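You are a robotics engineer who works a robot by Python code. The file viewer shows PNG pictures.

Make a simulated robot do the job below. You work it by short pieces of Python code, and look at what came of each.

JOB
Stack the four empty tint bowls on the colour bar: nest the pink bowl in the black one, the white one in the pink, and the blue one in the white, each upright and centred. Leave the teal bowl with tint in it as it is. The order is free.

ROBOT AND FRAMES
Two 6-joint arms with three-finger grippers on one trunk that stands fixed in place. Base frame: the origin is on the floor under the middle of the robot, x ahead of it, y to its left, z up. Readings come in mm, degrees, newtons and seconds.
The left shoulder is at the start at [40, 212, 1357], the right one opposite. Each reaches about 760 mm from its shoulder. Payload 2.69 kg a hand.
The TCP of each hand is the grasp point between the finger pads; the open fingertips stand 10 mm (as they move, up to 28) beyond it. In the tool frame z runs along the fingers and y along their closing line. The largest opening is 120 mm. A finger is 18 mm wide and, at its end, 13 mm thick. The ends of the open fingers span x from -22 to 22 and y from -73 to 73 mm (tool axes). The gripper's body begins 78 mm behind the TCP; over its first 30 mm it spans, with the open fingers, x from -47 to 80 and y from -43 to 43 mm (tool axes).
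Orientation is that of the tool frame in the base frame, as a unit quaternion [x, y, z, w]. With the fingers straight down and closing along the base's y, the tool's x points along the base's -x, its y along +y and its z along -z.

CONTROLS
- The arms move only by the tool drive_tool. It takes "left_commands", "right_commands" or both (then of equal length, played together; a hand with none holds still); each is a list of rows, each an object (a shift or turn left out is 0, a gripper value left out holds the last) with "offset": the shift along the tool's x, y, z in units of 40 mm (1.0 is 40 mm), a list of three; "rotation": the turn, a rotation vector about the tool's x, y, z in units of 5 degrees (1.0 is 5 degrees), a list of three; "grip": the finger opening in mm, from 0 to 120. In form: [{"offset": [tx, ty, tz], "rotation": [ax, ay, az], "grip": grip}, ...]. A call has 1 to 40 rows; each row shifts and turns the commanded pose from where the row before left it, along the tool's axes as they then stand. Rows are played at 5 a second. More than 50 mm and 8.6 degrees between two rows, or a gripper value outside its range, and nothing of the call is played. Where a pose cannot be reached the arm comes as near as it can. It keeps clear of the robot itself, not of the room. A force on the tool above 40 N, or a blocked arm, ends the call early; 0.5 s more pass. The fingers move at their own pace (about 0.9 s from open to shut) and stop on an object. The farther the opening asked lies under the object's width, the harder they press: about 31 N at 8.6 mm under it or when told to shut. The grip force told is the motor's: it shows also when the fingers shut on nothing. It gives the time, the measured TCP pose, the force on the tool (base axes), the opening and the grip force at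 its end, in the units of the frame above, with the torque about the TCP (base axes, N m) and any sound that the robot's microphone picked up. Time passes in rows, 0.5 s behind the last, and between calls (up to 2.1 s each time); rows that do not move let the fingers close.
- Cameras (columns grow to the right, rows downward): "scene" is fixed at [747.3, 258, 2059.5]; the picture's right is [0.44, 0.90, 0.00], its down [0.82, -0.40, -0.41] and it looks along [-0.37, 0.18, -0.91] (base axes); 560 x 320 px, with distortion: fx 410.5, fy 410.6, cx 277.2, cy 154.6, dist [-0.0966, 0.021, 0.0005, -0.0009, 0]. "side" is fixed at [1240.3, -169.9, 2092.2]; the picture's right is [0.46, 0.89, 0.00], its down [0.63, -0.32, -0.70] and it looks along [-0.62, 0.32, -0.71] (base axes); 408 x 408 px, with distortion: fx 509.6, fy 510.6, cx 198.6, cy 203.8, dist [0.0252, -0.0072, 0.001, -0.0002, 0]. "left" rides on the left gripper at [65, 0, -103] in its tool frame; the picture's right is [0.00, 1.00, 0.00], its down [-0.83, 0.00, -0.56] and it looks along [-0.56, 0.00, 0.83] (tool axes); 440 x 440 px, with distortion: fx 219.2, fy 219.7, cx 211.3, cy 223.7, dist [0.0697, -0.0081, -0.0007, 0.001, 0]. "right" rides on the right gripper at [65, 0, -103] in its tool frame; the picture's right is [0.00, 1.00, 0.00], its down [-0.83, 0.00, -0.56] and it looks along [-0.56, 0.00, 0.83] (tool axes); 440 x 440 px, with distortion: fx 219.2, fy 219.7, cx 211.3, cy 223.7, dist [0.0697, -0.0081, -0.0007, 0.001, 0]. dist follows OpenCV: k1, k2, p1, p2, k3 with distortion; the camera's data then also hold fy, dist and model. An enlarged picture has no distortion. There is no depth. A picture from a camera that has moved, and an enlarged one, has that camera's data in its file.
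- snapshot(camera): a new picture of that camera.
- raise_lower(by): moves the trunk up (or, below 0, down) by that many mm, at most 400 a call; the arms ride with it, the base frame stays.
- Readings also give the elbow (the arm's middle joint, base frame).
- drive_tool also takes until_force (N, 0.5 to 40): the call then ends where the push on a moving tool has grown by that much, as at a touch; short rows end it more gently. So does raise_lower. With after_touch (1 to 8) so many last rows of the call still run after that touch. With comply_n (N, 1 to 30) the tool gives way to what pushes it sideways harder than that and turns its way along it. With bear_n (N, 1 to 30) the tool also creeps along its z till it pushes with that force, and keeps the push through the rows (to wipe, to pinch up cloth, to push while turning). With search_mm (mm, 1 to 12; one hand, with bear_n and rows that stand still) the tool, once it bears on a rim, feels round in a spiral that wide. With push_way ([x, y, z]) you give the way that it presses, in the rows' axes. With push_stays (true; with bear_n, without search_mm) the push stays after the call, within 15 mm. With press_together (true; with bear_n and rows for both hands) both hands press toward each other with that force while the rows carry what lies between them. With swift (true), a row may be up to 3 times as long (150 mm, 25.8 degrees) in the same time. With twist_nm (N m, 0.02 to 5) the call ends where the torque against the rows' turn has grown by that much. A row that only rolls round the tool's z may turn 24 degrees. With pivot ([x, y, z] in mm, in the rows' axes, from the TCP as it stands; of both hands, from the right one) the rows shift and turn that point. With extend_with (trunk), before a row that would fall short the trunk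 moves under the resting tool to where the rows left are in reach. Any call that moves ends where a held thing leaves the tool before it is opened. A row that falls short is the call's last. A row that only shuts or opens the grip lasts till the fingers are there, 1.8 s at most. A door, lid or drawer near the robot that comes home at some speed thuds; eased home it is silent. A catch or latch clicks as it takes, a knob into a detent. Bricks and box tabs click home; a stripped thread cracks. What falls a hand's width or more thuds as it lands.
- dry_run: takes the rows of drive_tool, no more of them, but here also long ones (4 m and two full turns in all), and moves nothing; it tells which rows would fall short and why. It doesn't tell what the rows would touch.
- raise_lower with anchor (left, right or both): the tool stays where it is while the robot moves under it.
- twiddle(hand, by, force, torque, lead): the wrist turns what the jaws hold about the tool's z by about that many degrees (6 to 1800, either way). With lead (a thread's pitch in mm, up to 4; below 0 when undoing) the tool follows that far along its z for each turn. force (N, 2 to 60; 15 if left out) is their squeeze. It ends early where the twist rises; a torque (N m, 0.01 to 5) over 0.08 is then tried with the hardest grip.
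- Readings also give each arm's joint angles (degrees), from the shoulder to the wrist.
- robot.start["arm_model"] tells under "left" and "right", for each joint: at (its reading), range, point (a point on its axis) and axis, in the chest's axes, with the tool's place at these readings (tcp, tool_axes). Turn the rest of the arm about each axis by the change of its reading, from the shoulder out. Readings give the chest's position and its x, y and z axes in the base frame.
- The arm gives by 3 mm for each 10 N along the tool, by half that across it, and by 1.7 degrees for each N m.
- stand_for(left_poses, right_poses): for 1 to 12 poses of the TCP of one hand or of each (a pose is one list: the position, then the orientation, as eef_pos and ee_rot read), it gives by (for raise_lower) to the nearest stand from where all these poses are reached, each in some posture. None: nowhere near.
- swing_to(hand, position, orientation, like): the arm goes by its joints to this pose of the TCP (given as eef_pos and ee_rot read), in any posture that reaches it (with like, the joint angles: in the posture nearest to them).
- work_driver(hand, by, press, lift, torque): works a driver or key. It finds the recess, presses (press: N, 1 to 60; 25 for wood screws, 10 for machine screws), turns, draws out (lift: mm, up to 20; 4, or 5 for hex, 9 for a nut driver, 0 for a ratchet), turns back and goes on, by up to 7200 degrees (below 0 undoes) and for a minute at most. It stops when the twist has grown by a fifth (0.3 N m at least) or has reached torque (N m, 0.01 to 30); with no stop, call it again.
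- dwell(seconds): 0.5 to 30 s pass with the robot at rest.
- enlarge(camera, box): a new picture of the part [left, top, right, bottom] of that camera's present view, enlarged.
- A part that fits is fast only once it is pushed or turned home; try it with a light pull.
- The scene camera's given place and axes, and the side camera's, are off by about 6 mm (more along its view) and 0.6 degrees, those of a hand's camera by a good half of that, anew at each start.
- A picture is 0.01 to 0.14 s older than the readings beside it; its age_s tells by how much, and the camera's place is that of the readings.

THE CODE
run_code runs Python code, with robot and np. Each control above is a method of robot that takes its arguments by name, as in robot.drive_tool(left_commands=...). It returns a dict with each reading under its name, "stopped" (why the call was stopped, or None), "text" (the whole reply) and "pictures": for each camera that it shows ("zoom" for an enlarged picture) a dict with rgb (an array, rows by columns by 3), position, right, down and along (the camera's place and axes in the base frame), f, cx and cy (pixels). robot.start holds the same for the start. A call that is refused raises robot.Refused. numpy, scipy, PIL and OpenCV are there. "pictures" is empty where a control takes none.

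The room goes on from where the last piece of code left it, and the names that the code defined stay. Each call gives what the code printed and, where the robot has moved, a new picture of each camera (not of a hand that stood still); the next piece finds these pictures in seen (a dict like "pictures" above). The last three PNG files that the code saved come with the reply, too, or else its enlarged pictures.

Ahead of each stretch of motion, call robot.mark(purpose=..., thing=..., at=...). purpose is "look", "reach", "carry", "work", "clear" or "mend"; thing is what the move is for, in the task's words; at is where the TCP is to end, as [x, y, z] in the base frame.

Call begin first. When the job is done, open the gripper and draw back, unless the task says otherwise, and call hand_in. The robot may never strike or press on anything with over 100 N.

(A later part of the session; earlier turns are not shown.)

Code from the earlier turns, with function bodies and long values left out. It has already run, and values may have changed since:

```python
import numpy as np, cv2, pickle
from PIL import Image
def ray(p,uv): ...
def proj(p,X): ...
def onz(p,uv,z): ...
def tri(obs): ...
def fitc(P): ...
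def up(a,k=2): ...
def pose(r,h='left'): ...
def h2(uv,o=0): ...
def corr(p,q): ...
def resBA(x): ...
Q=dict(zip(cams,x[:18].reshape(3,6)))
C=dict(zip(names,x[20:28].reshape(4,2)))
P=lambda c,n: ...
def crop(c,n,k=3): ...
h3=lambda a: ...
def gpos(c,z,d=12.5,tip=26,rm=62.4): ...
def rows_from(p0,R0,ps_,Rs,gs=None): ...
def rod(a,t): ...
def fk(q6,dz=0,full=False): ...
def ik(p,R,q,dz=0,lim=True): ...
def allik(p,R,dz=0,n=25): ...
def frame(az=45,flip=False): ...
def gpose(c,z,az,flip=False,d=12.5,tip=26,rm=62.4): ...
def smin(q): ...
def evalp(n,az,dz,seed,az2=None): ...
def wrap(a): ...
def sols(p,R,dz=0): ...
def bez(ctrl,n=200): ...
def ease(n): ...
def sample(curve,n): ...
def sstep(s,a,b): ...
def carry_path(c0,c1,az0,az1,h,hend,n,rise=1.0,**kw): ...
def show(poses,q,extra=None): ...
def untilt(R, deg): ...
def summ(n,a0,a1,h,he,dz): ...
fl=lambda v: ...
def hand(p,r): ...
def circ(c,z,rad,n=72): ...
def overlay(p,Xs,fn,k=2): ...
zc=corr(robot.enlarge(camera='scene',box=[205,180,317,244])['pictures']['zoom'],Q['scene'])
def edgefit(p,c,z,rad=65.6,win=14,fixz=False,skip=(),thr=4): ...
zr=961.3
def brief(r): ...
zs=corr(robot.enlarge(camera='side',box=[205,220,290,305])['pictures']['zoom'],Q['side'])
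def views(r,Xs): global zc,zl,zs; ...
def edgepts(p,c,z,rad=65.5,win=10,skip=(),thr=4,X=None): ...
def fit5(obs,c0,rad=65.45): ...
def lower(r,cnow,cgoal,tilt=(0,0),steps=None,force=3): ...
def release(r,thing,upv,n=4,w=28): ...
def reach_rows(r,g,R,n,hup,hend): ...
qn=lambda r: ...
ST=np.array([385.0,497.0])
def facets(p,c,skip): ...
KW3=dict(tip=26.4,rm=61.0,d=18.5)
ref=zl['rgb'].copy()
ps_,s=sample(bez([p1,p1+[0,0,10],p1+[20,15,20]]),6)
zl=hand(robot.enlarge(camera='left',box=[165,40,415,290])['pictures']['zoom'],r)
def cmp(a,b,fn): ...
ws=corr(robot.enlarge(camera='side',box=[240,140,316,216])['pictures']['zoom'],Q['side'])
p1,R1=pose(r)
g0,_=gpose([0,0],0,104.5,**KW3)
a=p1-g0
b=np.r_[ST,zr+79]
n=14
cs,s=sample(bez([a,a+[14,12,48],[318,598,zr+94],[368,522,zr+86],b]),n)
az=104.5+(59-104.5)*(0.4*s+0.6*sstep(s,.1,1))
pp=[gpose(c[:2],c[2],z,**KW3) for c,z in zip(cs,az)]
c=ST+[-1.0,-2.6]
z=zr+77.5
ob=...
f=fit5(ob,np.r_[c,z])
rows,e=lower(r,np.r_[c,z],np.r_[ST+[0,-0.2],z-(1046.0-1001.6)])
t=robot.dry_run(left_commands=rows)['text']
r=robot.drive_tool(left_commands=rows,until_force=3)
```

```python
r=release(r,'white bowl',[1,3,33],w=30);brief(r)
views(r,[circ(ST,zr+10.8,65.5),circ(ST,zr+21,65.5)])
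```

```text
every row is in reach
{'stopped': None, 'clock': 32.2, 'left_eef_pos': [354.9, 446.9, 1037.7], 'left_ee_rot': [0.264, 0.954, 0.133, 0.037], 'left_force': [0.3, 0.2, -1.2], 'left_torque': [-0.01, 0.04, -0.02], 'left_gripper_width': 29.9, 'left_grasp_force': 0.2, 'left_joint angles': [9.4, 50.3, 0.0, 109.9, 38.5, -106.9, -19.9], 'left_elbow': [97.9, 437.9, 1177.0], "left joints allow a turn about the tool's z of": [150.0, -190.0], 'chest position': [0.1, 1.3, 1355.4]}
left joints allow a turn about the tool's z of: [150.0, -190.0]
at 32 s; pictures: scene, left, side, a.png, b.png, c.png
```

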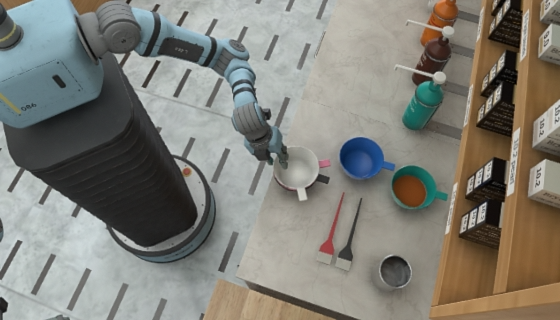

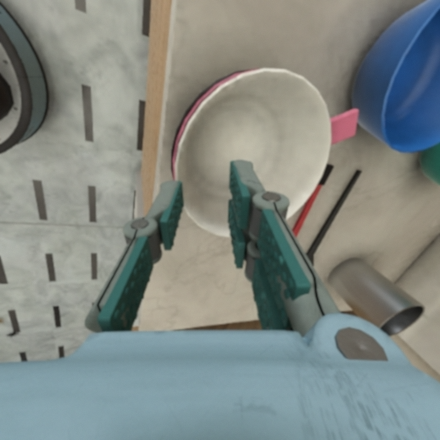

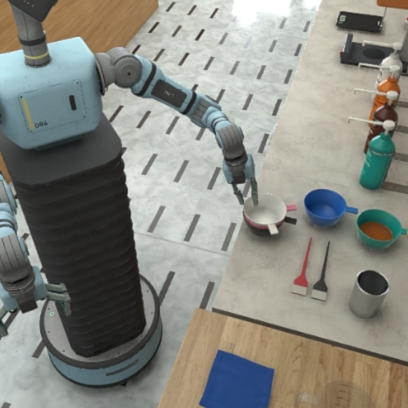

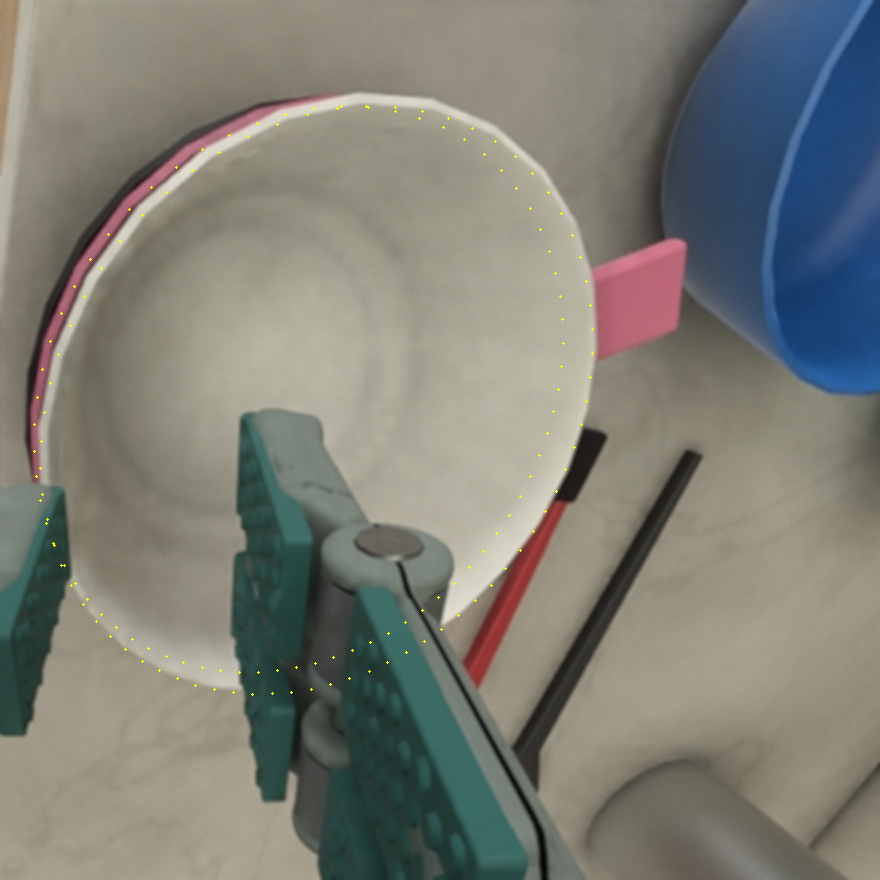

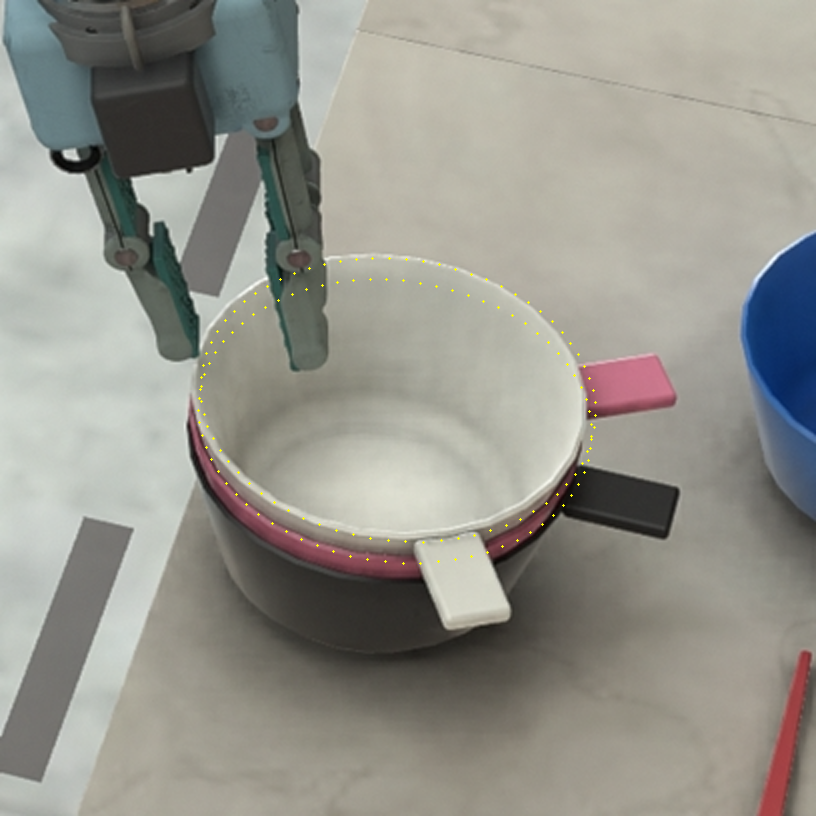

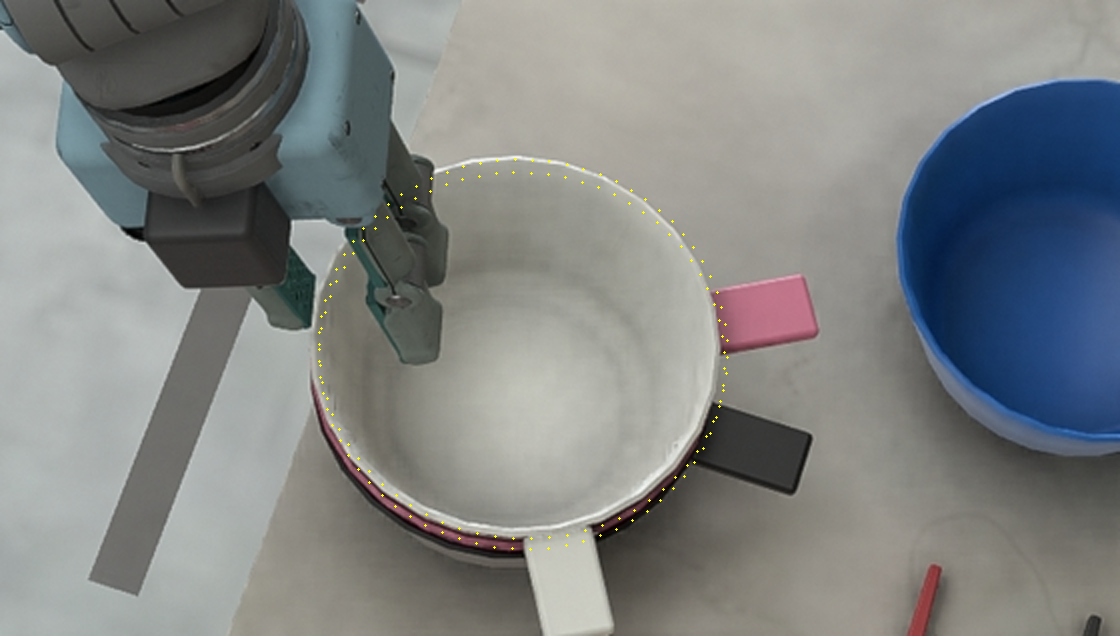

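```python
c=ST+[-2.2,-2.4];z=zr+22.3
ob=[(zl,edgepts(zl,c,z,win=5,skip=[(343,14),(235,105)])),(zs,edgepts(zs,c,z,win=3,skip=[(175,25),(325,90)])),(zc,edgepts(zc,c,z,win=3,skip=[(205,30),(330,70)]))]
st2=fit5(ob,np.r_[c,z]);print('white',st2)
KW4=dict(tip=26.4,rm=60.3,d=18.0)
g,R=gpose(C['blue'],zr,46.4,**KW4)
rows,pp=reach_rows(r,g,R,14,6,50)
show(pp,qn(r),[round(np.linalg.norm(p[:2]-c)) for p,_ in pp])
t=robot.dry_run(left_commands=rows)['text'];print(t);assert t.startswith('every') and all(p[2]>1028 or np.linalg.norm(p[:2]-c)>100 for p,_ in pp)
robot.mark(purpose='reach',thing='blue bowl',at=fl(g))
r=robot.drive_tool(left_commands=rows+[{'grip':0}]);print(g);brief(r)
zl=hand(robot.enlarge(camera='left',box=[165,40,415,290])['pictures']['zoom'],r);_=overlay(zl,[circ(C['blue'],zr,65.5)],'a.png');ref=zl['rgb'].copy()
ws=corr(robot.enlarge(camera='side',box=[285,165,365,245])['pictures']['zoom'],Q['side']);_=overlay(ws,[circ(C['blue'],zr,65.5)],'c.png')
```

```text
white (array([383.5, 494. , 982.9,  -0.3,  -3. ]), np.float64(0.6554474355952848))
[ 356.1  453.6 1038.3] [   9.6   51.4  108.6   39.6 -105.6  -20.9] True 0.22 49
[ 358.2  464.9 1039.1] [   9.5   53.2  106.4   41.2 -103.4  -22.6] True 0.21 39
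[ 361.   480.1 1039.7] [   9.6   55.3  103.3   43.  -100.6  -25.3] True 0.21 26
[ 364.4  498.4 1039.9] [  9.9  57.2  99.3  44.7 -97.4 -29.1] True 0.21 19
[ 368.2  518.9 1039.6] [ 10.8  58.6  94.4  46.  -94.4 -34.1] True 0.21 28
[ 372.2  541.  1038.5] [ 12.6  59.2  88.4  46.7 -91.7 -40.1] True 0.21 48
[ 376.4  563.8 1036.4] [ 15.3  59.1  81.6  46.6 -89.4 -47. ] True 0.21 69
[ 380.6  586.4 1032.9] [ 19.   58.2  73.8  45.5 -87.2 -54.6] True 0.2 92
[ 384.5  607.7 1027. ] [ 23.6  56.8  65.   43.6 -84.7 -62.5] True 0.19 113
[ 387.8  625.8 1017.3] [ 28.7  55.   55.5  41.  -81.6 -70.1] True 0.17 131
[ 389.8  636.8 1002.8] [ 32.8  53.1  46.8  38.5 -77.6 -76. ] True 0.15 142
[390.5 640.1 987.8] [ 34.9  51.6  41.2  37.1 -74.2 -79.3] True 0.13 146
[390.6 640.6 976.2] [ 36.1  50.5  37.5  36.2 -71.7 -81. ] True 0.12 146
[390.6 640.7 969.4] [ 36.9  49.8  35.1  35.6 -70.1 -81.9] True 0.11 146
every row is in reach
[390.6 640.7 969.4]
{'stopped': None, 'clock': 36.3, 'left_eef_pos': [390.5, 640.9, 969.0], 'left_ee_rot': [0.37, 0.919, 0.127, 0.049], 'left_force': [-0.1, -0.1, -0.6], 'left_torque': [-0.01, -0.01, -0.01], 'left_gripper_width': 8.7, 'left_grasp_force': 30.7, 'left_joint angles': [37.1, 49.7, 0.0, 34.7, 35.4, -69.9, -82.4], 'left_elbow': [175.8, 432.4, 1221.8], "left joints allow a turn about the tool's z of": [90.0, -250.0], 'chest position': [0.1, 1.3, 1355.4]}
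left joints allow a turn about the tool's z of: [90.0, -250.0]
at 36 s; pictures: scene, left, side, a.png, c.png
```

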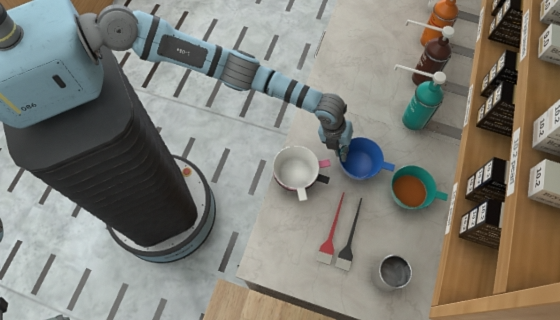

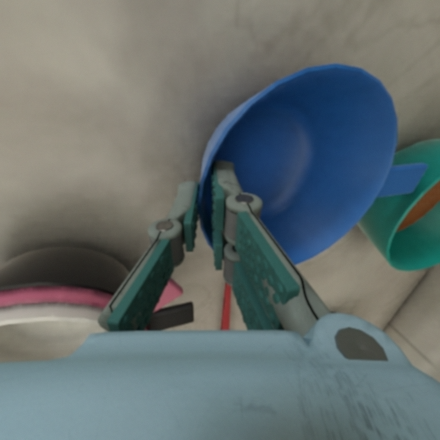

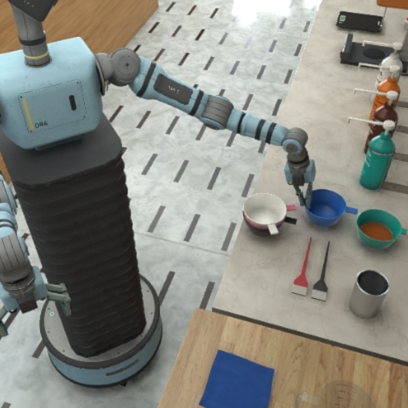

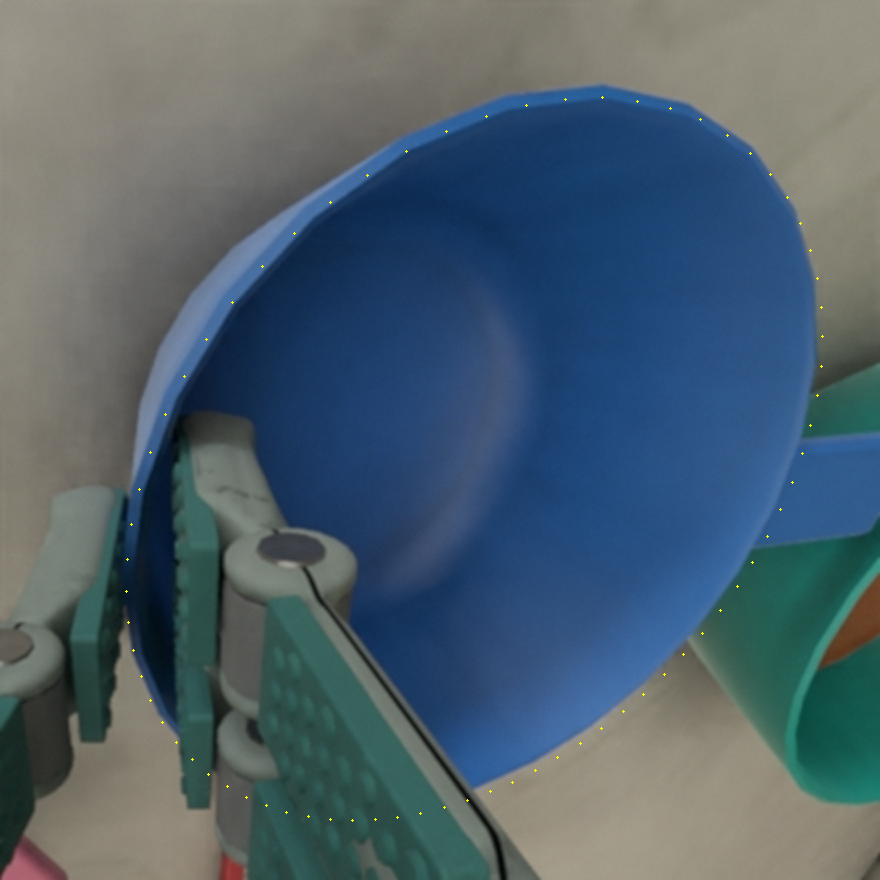

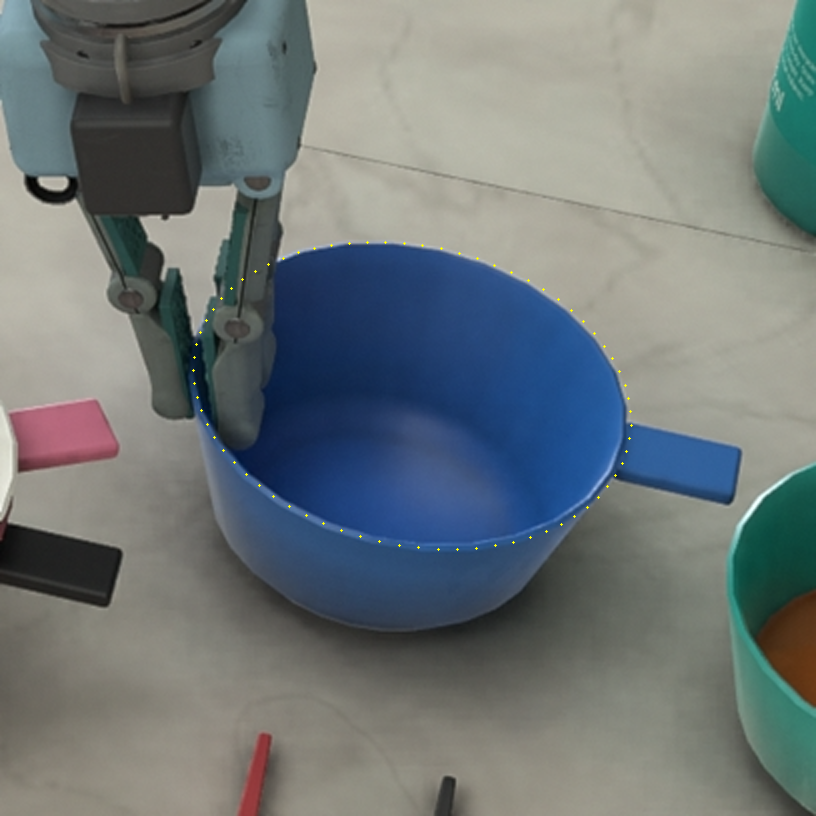

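```python
ss=corr(robot.enlarge(camera='side',box=[235,180,303,248])['pictures']['zoom'],Q['side'])
sc=corr(robot.enlarge(camera='scene',box=[248,140,360,204])['pictures']['zoom'],Q['scene'])
sl=hand(robot.enlarge(camera='left',box=[0,210,210,420])['pictures']['zoom'],r)
c=np.array([382.9,494.6])
overlay(ss,[circ(c,983,65.5)],'a.png',3);overlay(sc,[circ(c,983,65.5)],'b.png',3);_=overlay(sl,[circ(c,983,65.5),circ(c,972,65.5),circ(c,961.2,65.5)],'c.png',3)
```

```text
at 36 s; pictures: a.png, b.png, c.png
```

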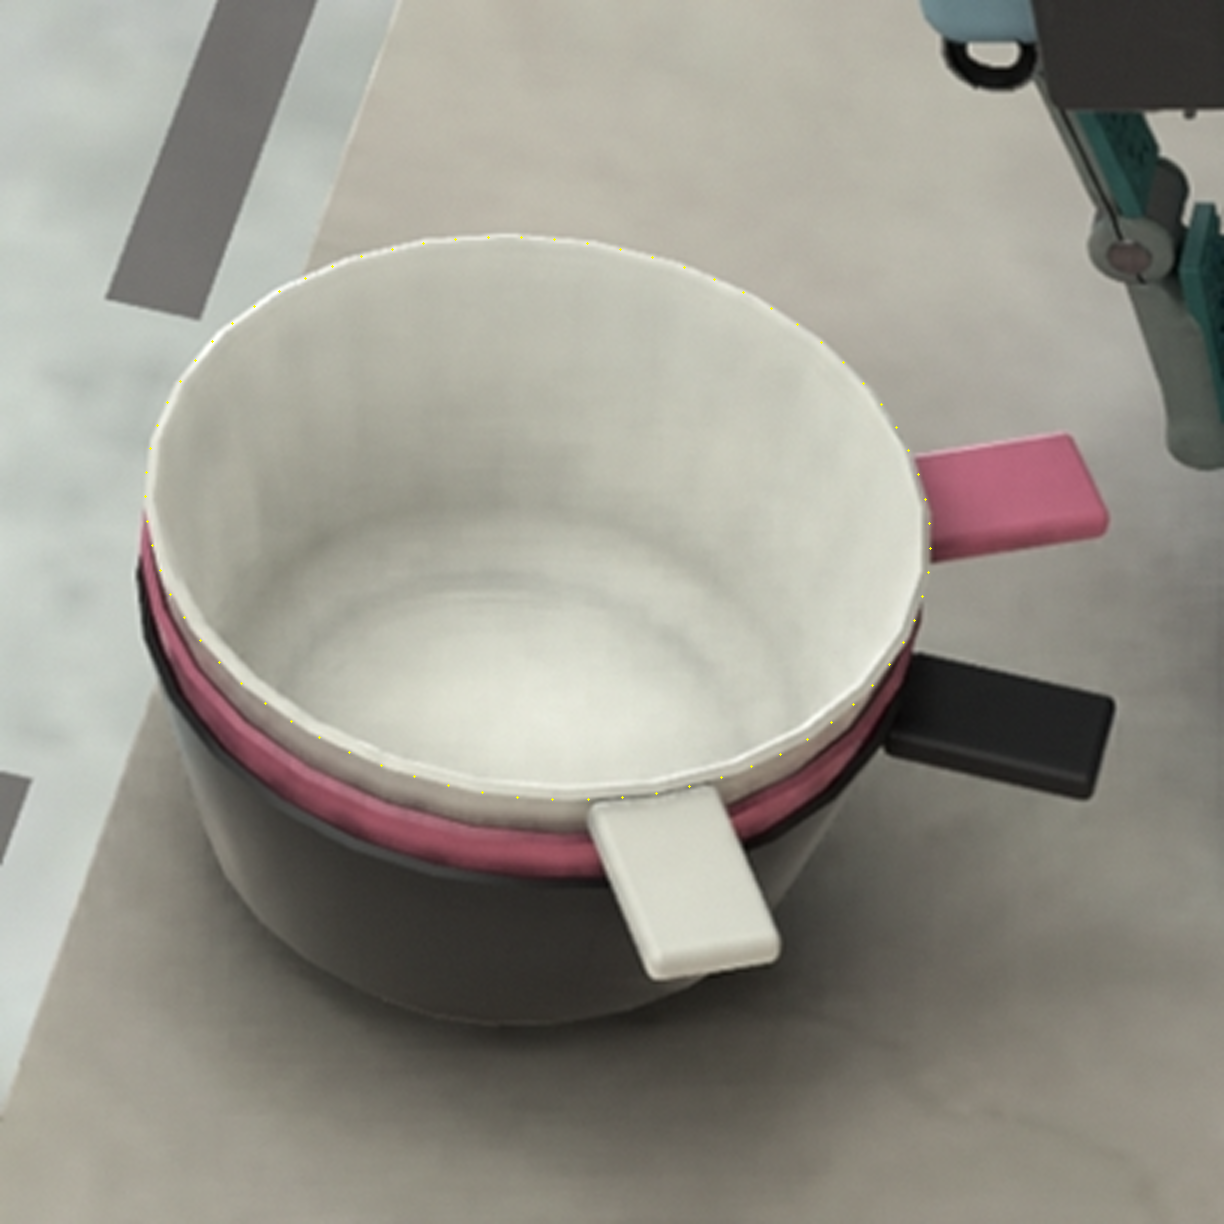

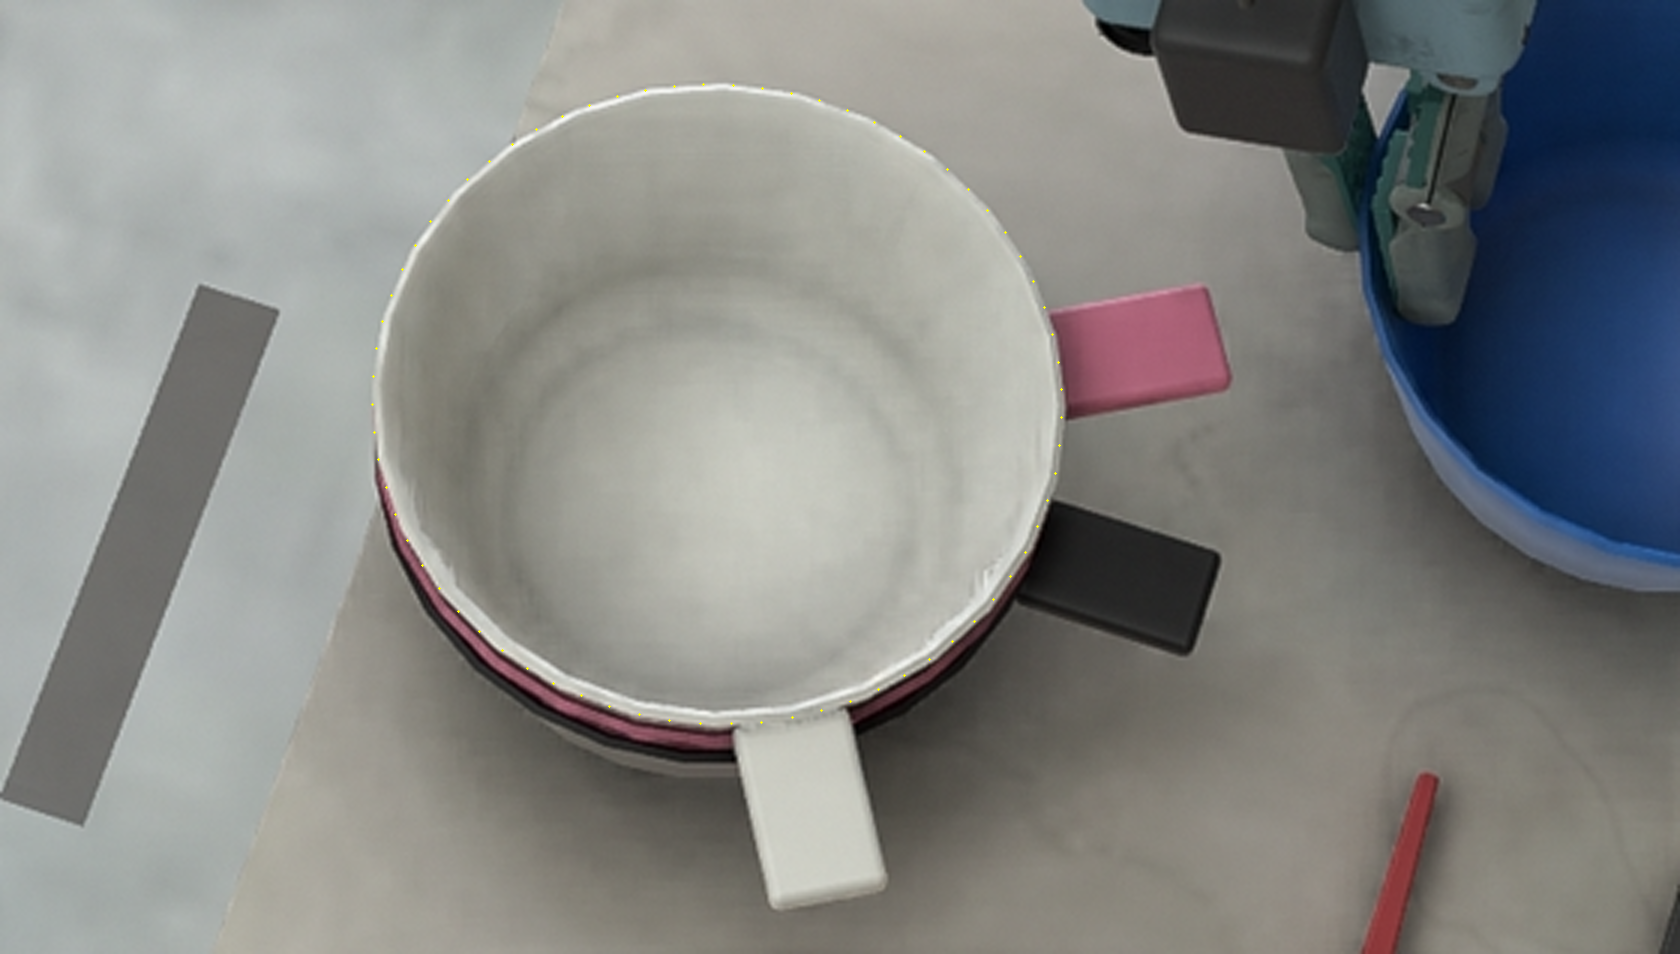

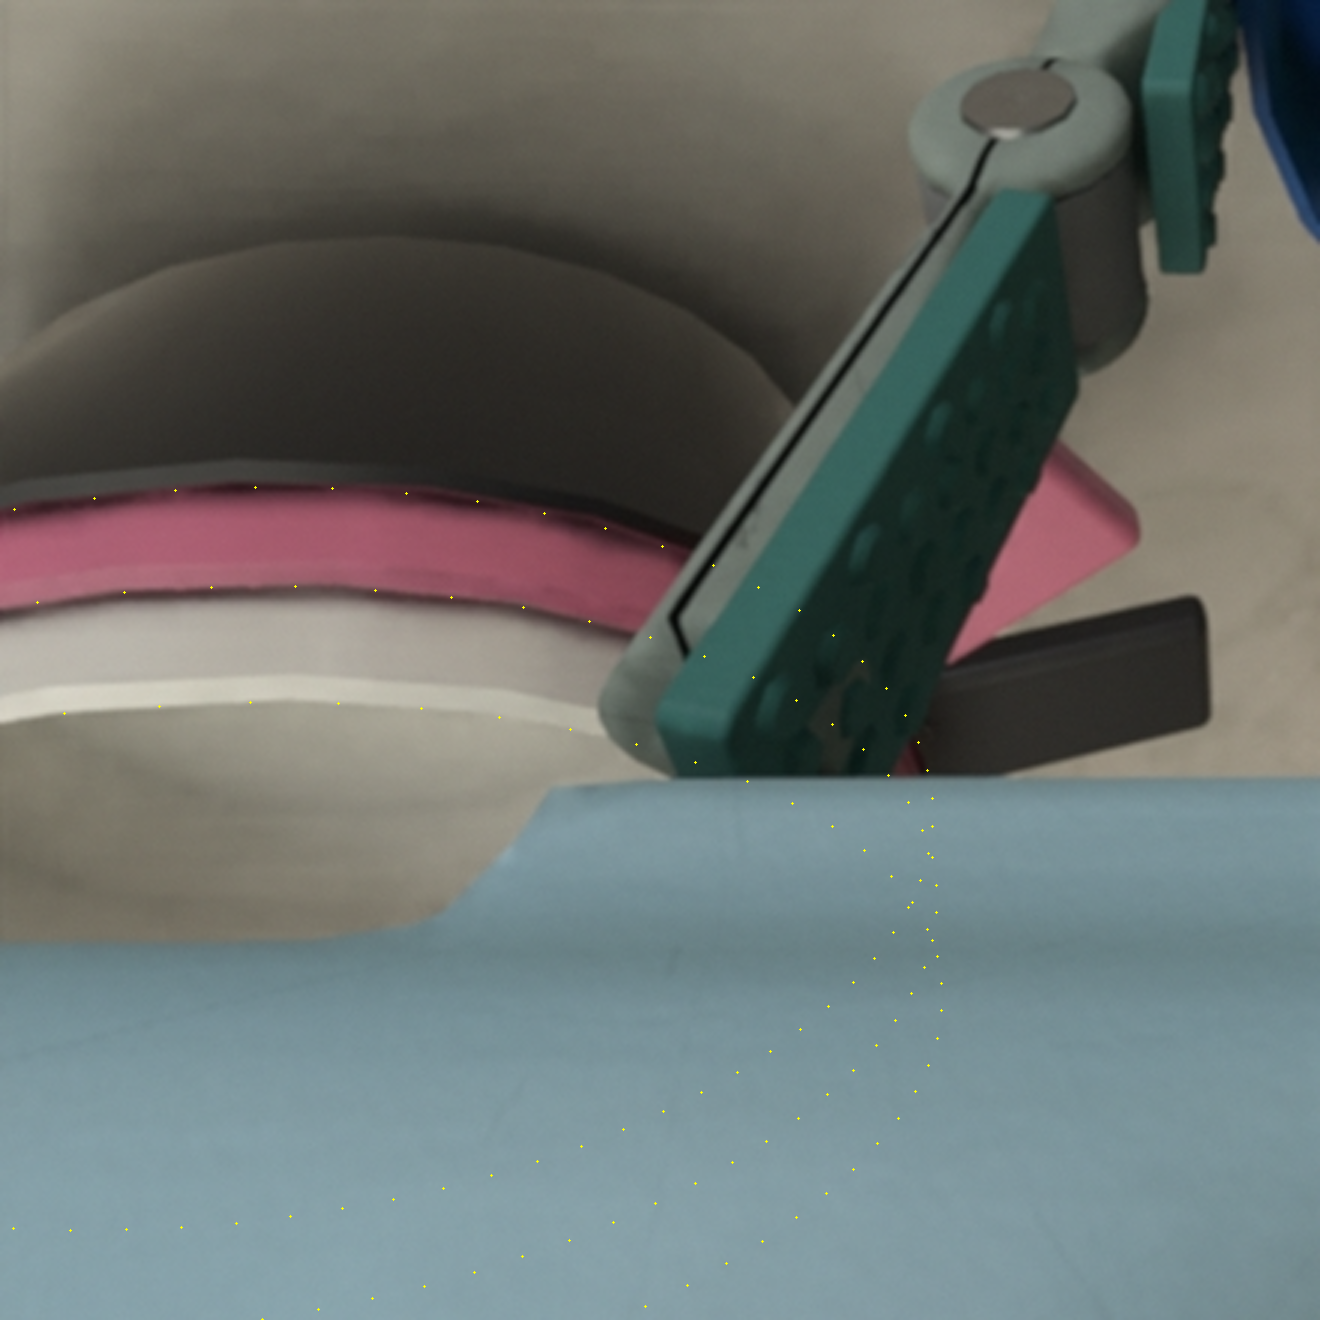

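```python
ST=np.array([383.1,494.7])
KW4=dict(tip=26.4,rm=59.3,d=18.2)
p1,R1=pose(r)
g0,_=gpose([0,0],0,46.4,**KW4);a=p1-g0;b=np.r_[ST,zr+91];n=18
cs,s=sample(bez([a,a+[-8,-6,85],a*.7+b*.3+[-5,0,85],b+[6,30,8],b]),n)
az=46.4+(53-46.4)*sstep(s,.15,1)
pp=[gpose(c[:2],c[2],z,**KW4) for c,z in zip(cs,az)]
rows=rows_from(p1,R1,[a for a,b in pp],[b for a,b in pp])
show(pp,qn(r),[(round(np.linalg.norm(c[:2]-ST)),round(c[2]-zr)) for c in cs])
t=robot.dry_run(left_commands=rows)['text'];print(t)
assert t.startswith('every') and all((np.linalg.norm(c[:2]-ST)>125 or c[2]-zr>88) and (np.linalg.norm(c[:2]-ST)>165 or c[2]-zr>70) for c in cs)
robot.mark(purpose='carry',thing='blue bowl',at=fl(gpose(ST,zr+43,53,**KW4)[0]))
r=robot.drive_tool(left_commands=rows);print(pp[-1][0]);brief(r)
views(r,[circ(ST,983,65.5),circ(ST,zr+91,65.5)])
```

```text
[390.  640.5 974.2] [ 36.   50.4  37.2  36.2 -71.3 -81. ] True 0.12 (197, 5)
[389.1 639.5 982.4] [ 34.4  51.4  40.8  37.3 -73.4 -79.4] True 0.13 (195, 13)
[387.9 637.4 993.1] [ 32.4  52.6  45.3  38.7 -75.9 -77.2] True 0.15 (193, 24)
[ 386.1  633.8 1005.9] [ 30.1  54.3  50.5  40.6 -78.6 -74.5] True 0.16 (189, 37)
[ 383.9  627.6 1019.7] [ 27.4  56.1  56.4  42.8 -81.5 -70.9] True 0.17 (183, 50)
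[ 381.   617.9 1033.3] [ 24.3  58.2  63.   45.3 -84.2 -66.3] True 0.18 (173, 64)
[ 377.7  604.7 1045.4] [ 20.9  60.4  69.9  47.9 -86.5 -60.8] True 0.19 (159, 76)
[ 374.1  588.4 1054.7] [ 17.4  62.5  76.8  50.4 -88.2 -54.6] True 0.18 (143, 86)
[ 370.4  570.3 1061.2] [ 14.2  64.2  83.4  52.2 -89.6 -48.2] True 0.18 (125, 92)
[ 366.7  551.4 1065.3] [ 11.6  65.3  89.4  53.4 -90.9 -42.2] True 0.17 (106, 96)
[ 363.1  532.6 1067.3] [  9.7  65.7  94.7  53.7 -92.4 -36.6] True 0.16 (88, 98)
[ 359.7  514.5 1067.9] [  8.5  65.4  99.4  53.4 -94.2 -31.9] True 0.16 (70, 99)
[ 356.5  497.7 1067.5] [  7.9  64.4 103.4  52.5 -96.3 -28. ] True 0.16 (53, 98)
[ 353.5  482.5 1066.3] [  7.6  63.  106.8  51.4 -98.6 -25.1] True 0.17 (37, 97)
[ 350.9  469.3 1064.7] [   7.5   61.4  109.6   50.1 -100.7  -22.9] True 0.17 (24, 96)
[ 348.7  458.5 1063. ] [   7.5   59.8  111.8   48.8 -102.6  -21.4] True 0.17 (13, 94)
[ 347.1  450.5 1061.4] [   7.5   58.5  113.3   47.8 -104.   -20.5] True 0.18 (5, 92)
[ 346.1  445.6 1060.2] [   7.5   57.6  114.2   47.1 -104.9  -20.1] True 0.18 (0, 91)
every row is in reach
[ 346.1  445.6 1060.2]
{'stopped': None, 'clock': 40.4, 'left_eef_pos': [345.6, 445.4, 1060.7], 'left_ee_rot': [0.314, 0.939, 0.131, 0.043], 'left_force': [-0.4, -0.6, 0.3], 'left_torque': [-0.02, 0.01, 0.0], 'left_gripper_width': 8.7, 'left_grasp_force': 31.2, 'left_joint angles': [7.0, 58.1, 0.0, 114.6, 47.4, -104.5, -19.5], 'left_elbow': [85.7, 460.8, 1207.6], "left joints allow a turn about the tool's z of": [150.0, -190.0], 'chest position': [0.2, 1.2, 1355.4]}
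left joints allow a turn about the tool's z of: [150.0, -190.0]
at 40 s; pictures: scene, left, side, a.png, b.png, c.png
```

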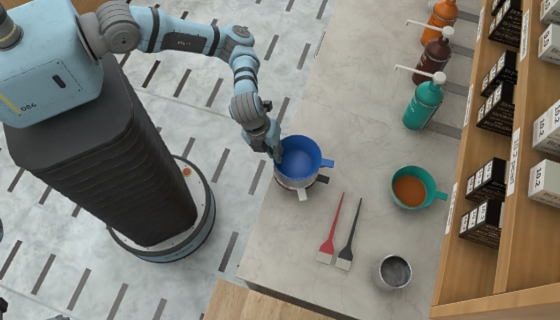

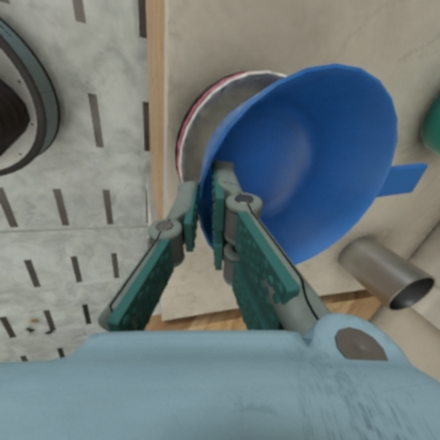

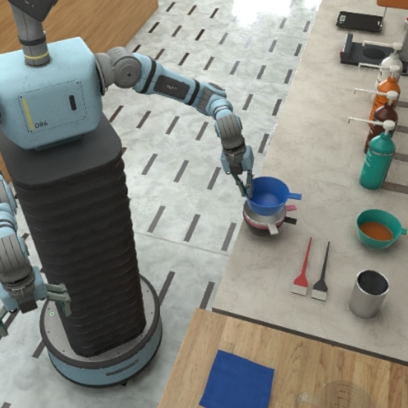

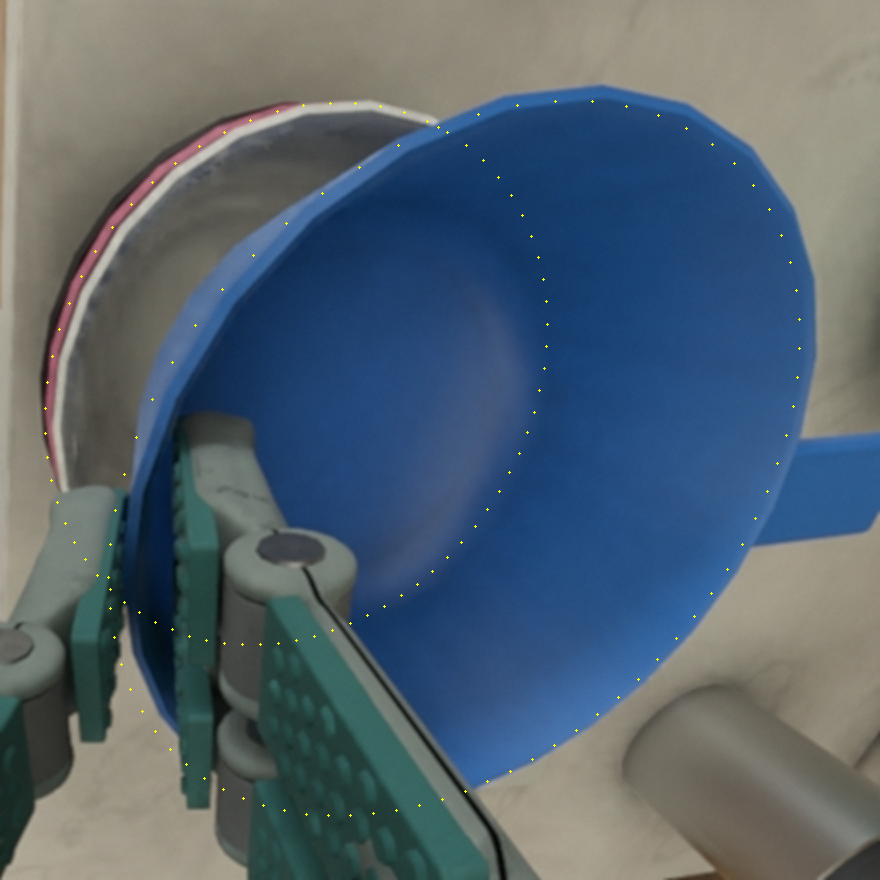

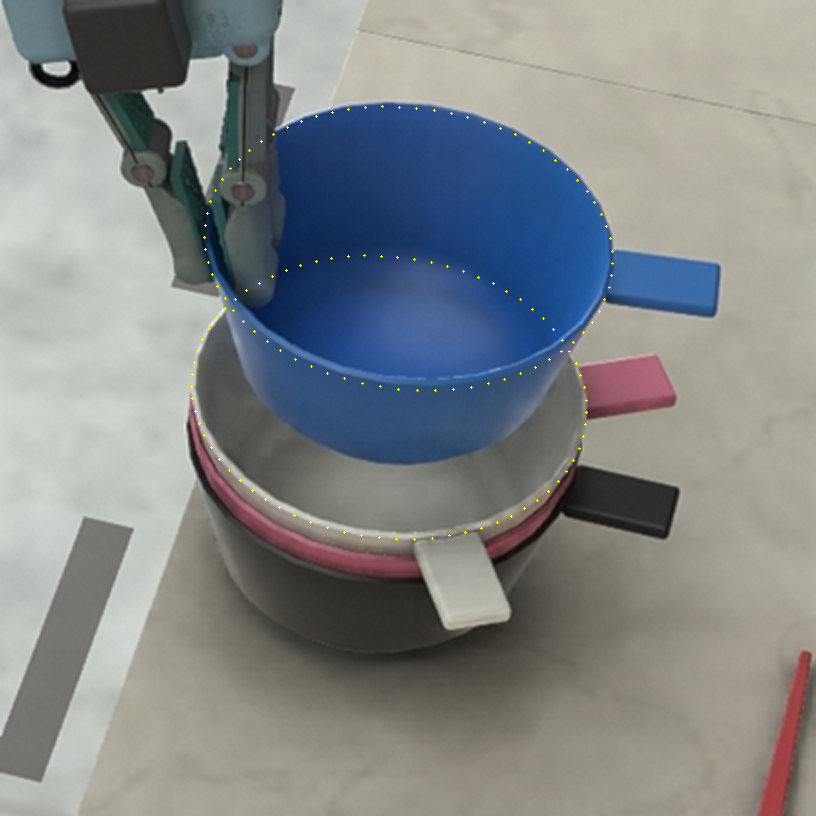

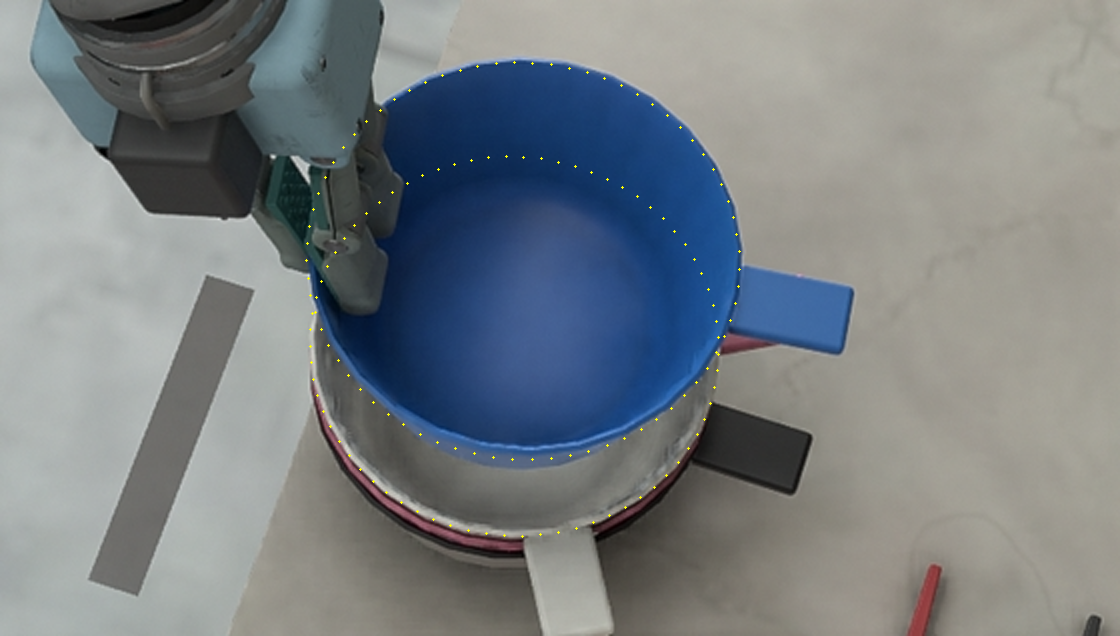

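```python
c=ST+[-1.0,0.8];z=zr+92
ob=[(zl,edgepts(zl,c+[1,1],z,win=7,skip=[(52,14),(225,85)])),(zs,edgepts(zs,c,z,win=3,skip=[(52,14),(220,35),(325,70)])),(zc,edgepts(zc,c,z,win=3,skip=[(52,14),(230,35),(330,50)]))]
f=fit5(ob,np.r_[c,z]);print('blue',f)
rows,e=lower(r,np.r_[c,z],np.r_[ST+[-.3,-.3],z-(1060.7-1013.2)])
t=robot.dry_run(left_commands=rows)['text'];print(t);assert t.startswith('every') and np.linalg.norm(f[0][:3]-np.r_[c,z])<2.5
robot.mark(purpose='carry',thing='blue bowl',at=fl(e))
r=robot.drive_tool(left_commands=rows,until_force=3);print(e);brief(r)
views(r,[circ(ST,983,65.5),circ(ST,z-47.5,65.5)])
```

```text
blue (array([ 382.6,  495.4, 1053.1,   -0.4,   -0.9]), np.float64(0.332329244838121))
every row is in reach
[ 346.3  444.3 1013.2]
{'stopped': None, 'clock': 43.1, 'left_eef_pos': [345.1, 444.2, 1011.5], 'left_ee_rot': [0.314, 0.939, 0.131, 0.043], 'left_force': [-0.1, 0.0, -0.2], 'left_torque': [-0.06, -0.01, 0.01], 'left_gripper_width': 8.7, 'left_grasp_force': 30.6, 'left_joint angles': [3.4, 51.2, 0.0, 110.3, 39.0, -99.8, -23.9], 'left_elbow': [79.0, 441.4, 1172.6], "left joints allow a turn about the tool's z of": [140.0, -190.0], 'chest position': [0.2, 1.3, 1355.4]}
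left joints allow a turn about the tool's z of: [140.0, -190.0]
at 43 s; pictures: scene, left, side, a.png, b.png, c.png
```

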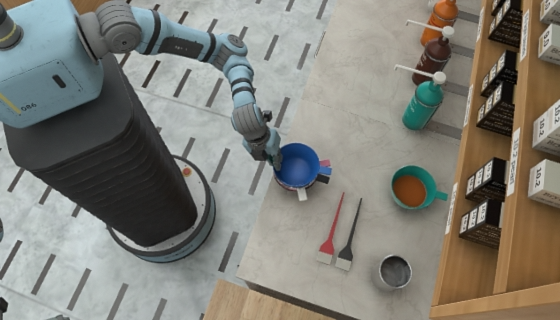

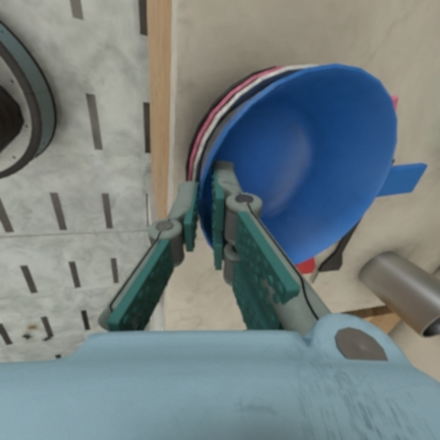

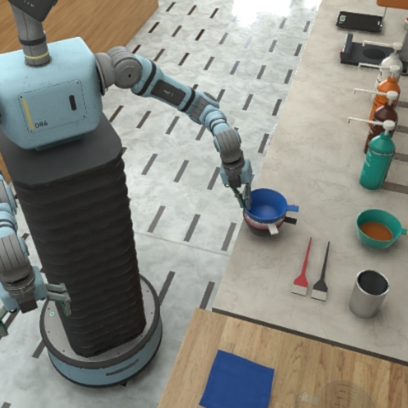

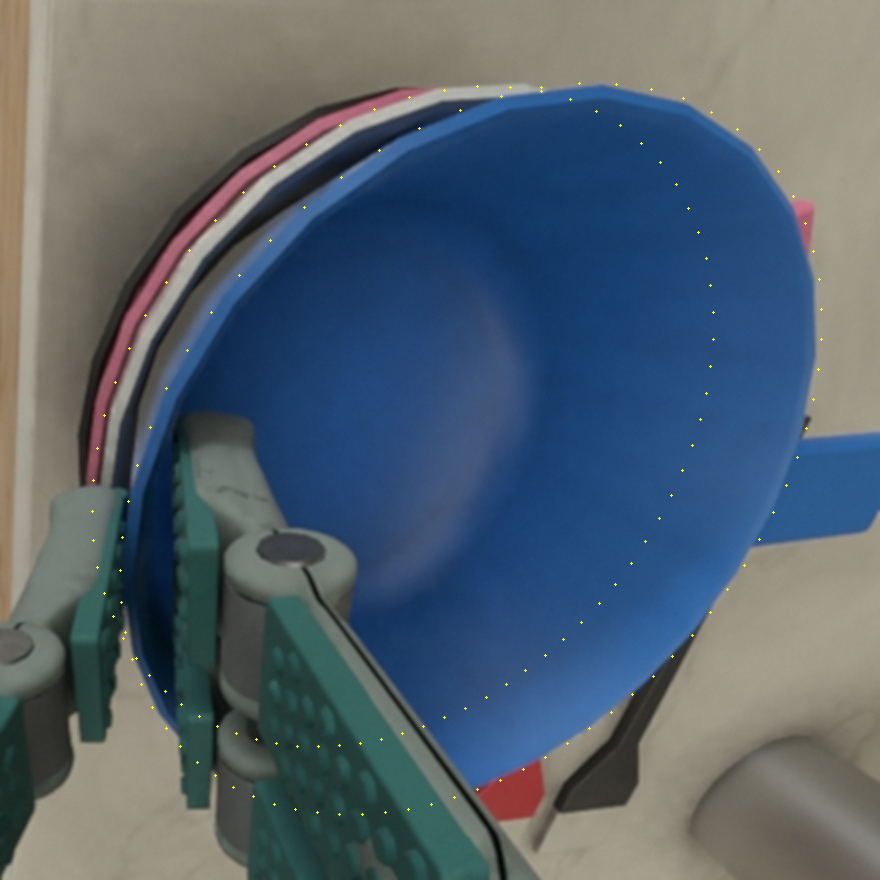

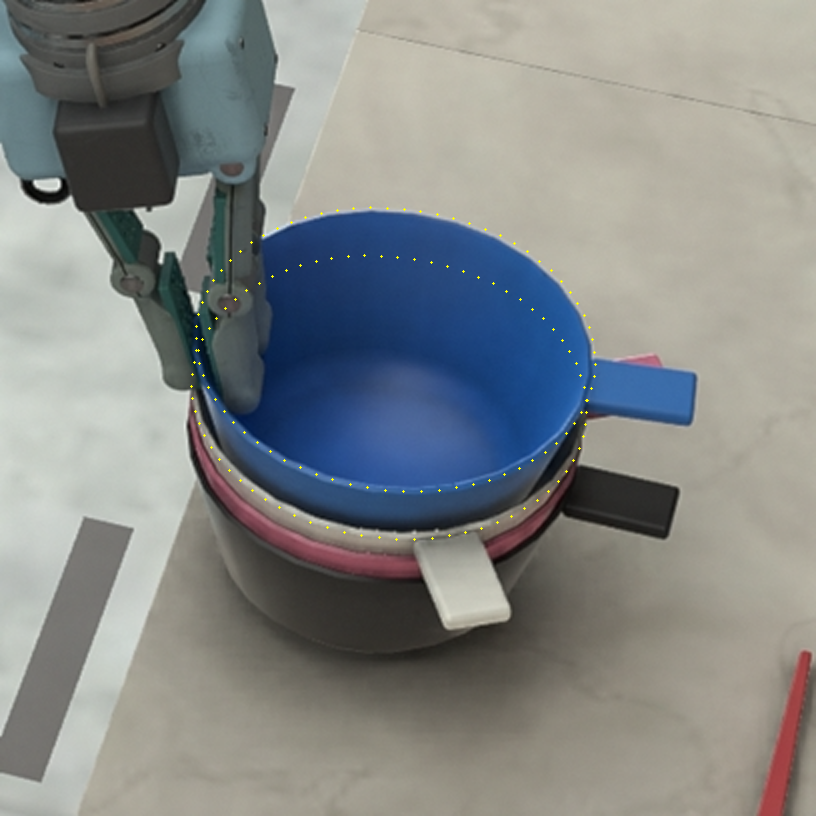

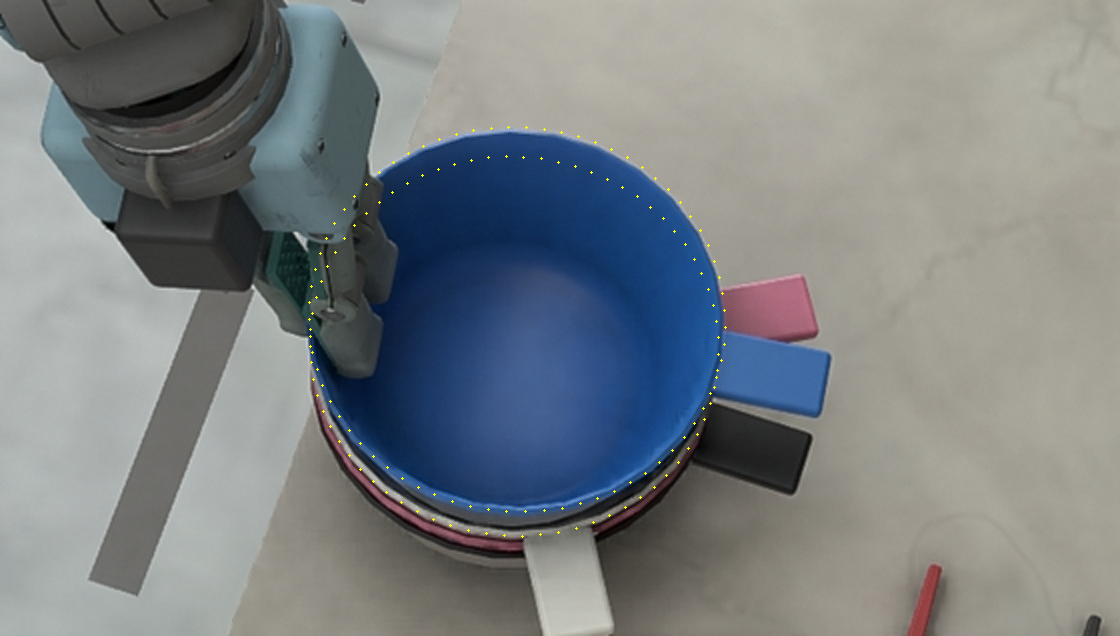

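```python
p1,R1=pose(r)
e=p1+[18,-4,100]
ps_=[p1+[0.2,0.2,2.4],p1+[0.2,0.2,4.5]]+list(sample(bez([p1+[0,0,4.5],p1+[0,0,60],e]),8)[0])
gs=[28,28,28,28,40,70,100,120,120,120]
rows=rows_from(p1,R1,ps_,[R1]*10,gs);show([(p,R1) for p in ps_],qn(r))
t=robot.dry_run(left_commands=rows)['text'];print(t);assert t.startswith('every')
robot.mark(purpose='clear',thing='blue bowl',at=fl(e))
r=robot.drive_tool(left_commands=rows);brief(r)
ss=corr(robot.enlarge(camera='side',box=[235,176,305,246])['pictures']['zoom'],Q['side'])
sc=corr(robot.enlarge(camera='scene',box=[248,138,360,202])['pictures']['zoom'],Q['scene'])
sl=hand(robot.enlarge(camera='left',box=[130,40,320,230])['pictures']['zoom'],r)
overlay(ss,[circ(ST,993.8,65.5)],'a.png');overlay(sc,[circ(ST,993.8,65.5)],'b.png');_=overlay(sl,[circ(ST,993.8,65.5)],'c.png')
```

```text
[ 345.3  444.4 1013.9] [   3.4   51.6  110.6   39.3 -100.   -23.7] True 0.22 
[ 345.3  444.4 1016. ] [   3.5   51.9  110.8   39.6 -100.2  -23.5] True 0.22 
[ 345.2  444.2 1022.2] [   3.9   52.7  111.5   40.6 -101.   -22.9] True 0.21 
[ 345.6  444.1 1033.6] [   5.    54.   112.5   42.4 -102.3  -22. ] True 0.2 
[ 346.8  443.8 1048.4] [   6.7   55.4  113.6   44.4 -104.3  -21.1] True 0.19 
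[ 349.1  443.3 1064.8] [   9.2   56.3  114.3   46.2 -107.   -20.7] True 0.18 
[ 352.5  442.5 1081. ] [  12.4   56.4  114.6   47.3 -110.1  -20.8] True 0.18 
[ 356.7  441.6 1095.2] [  15.8   55.7  114.4   47.6 -113.4  -21.5] True 0.18 
[ 360.7  440.7 1105.8] [  18.7   54.7  114.    47.3 -116.2  -22.4] True 0.18 
[ 363.1  440.2 1111.5] [  20.4   54.   113.7   46.9 -117.7  -23.1] True 0.19 
left hand would fall short: row 10 (row 10: joint 5 at its end (1 is at the shoulder); short by 7.0 mm and 0.0 degrees; another posture of the arm reaches the last pose; with extend_with the robot looks for a place from which the rows are in reach)
Traceback (most recent call last):
  File "code37", line 7, in <module>
    t=robot.dry_run(left_commands=rows)['text'];print(t);assert t.startswith('every')
                                                                ~~~~~~~~~~~~^^^^^^^^^
AssertionError
at 43 s; pictures: scene, side
```

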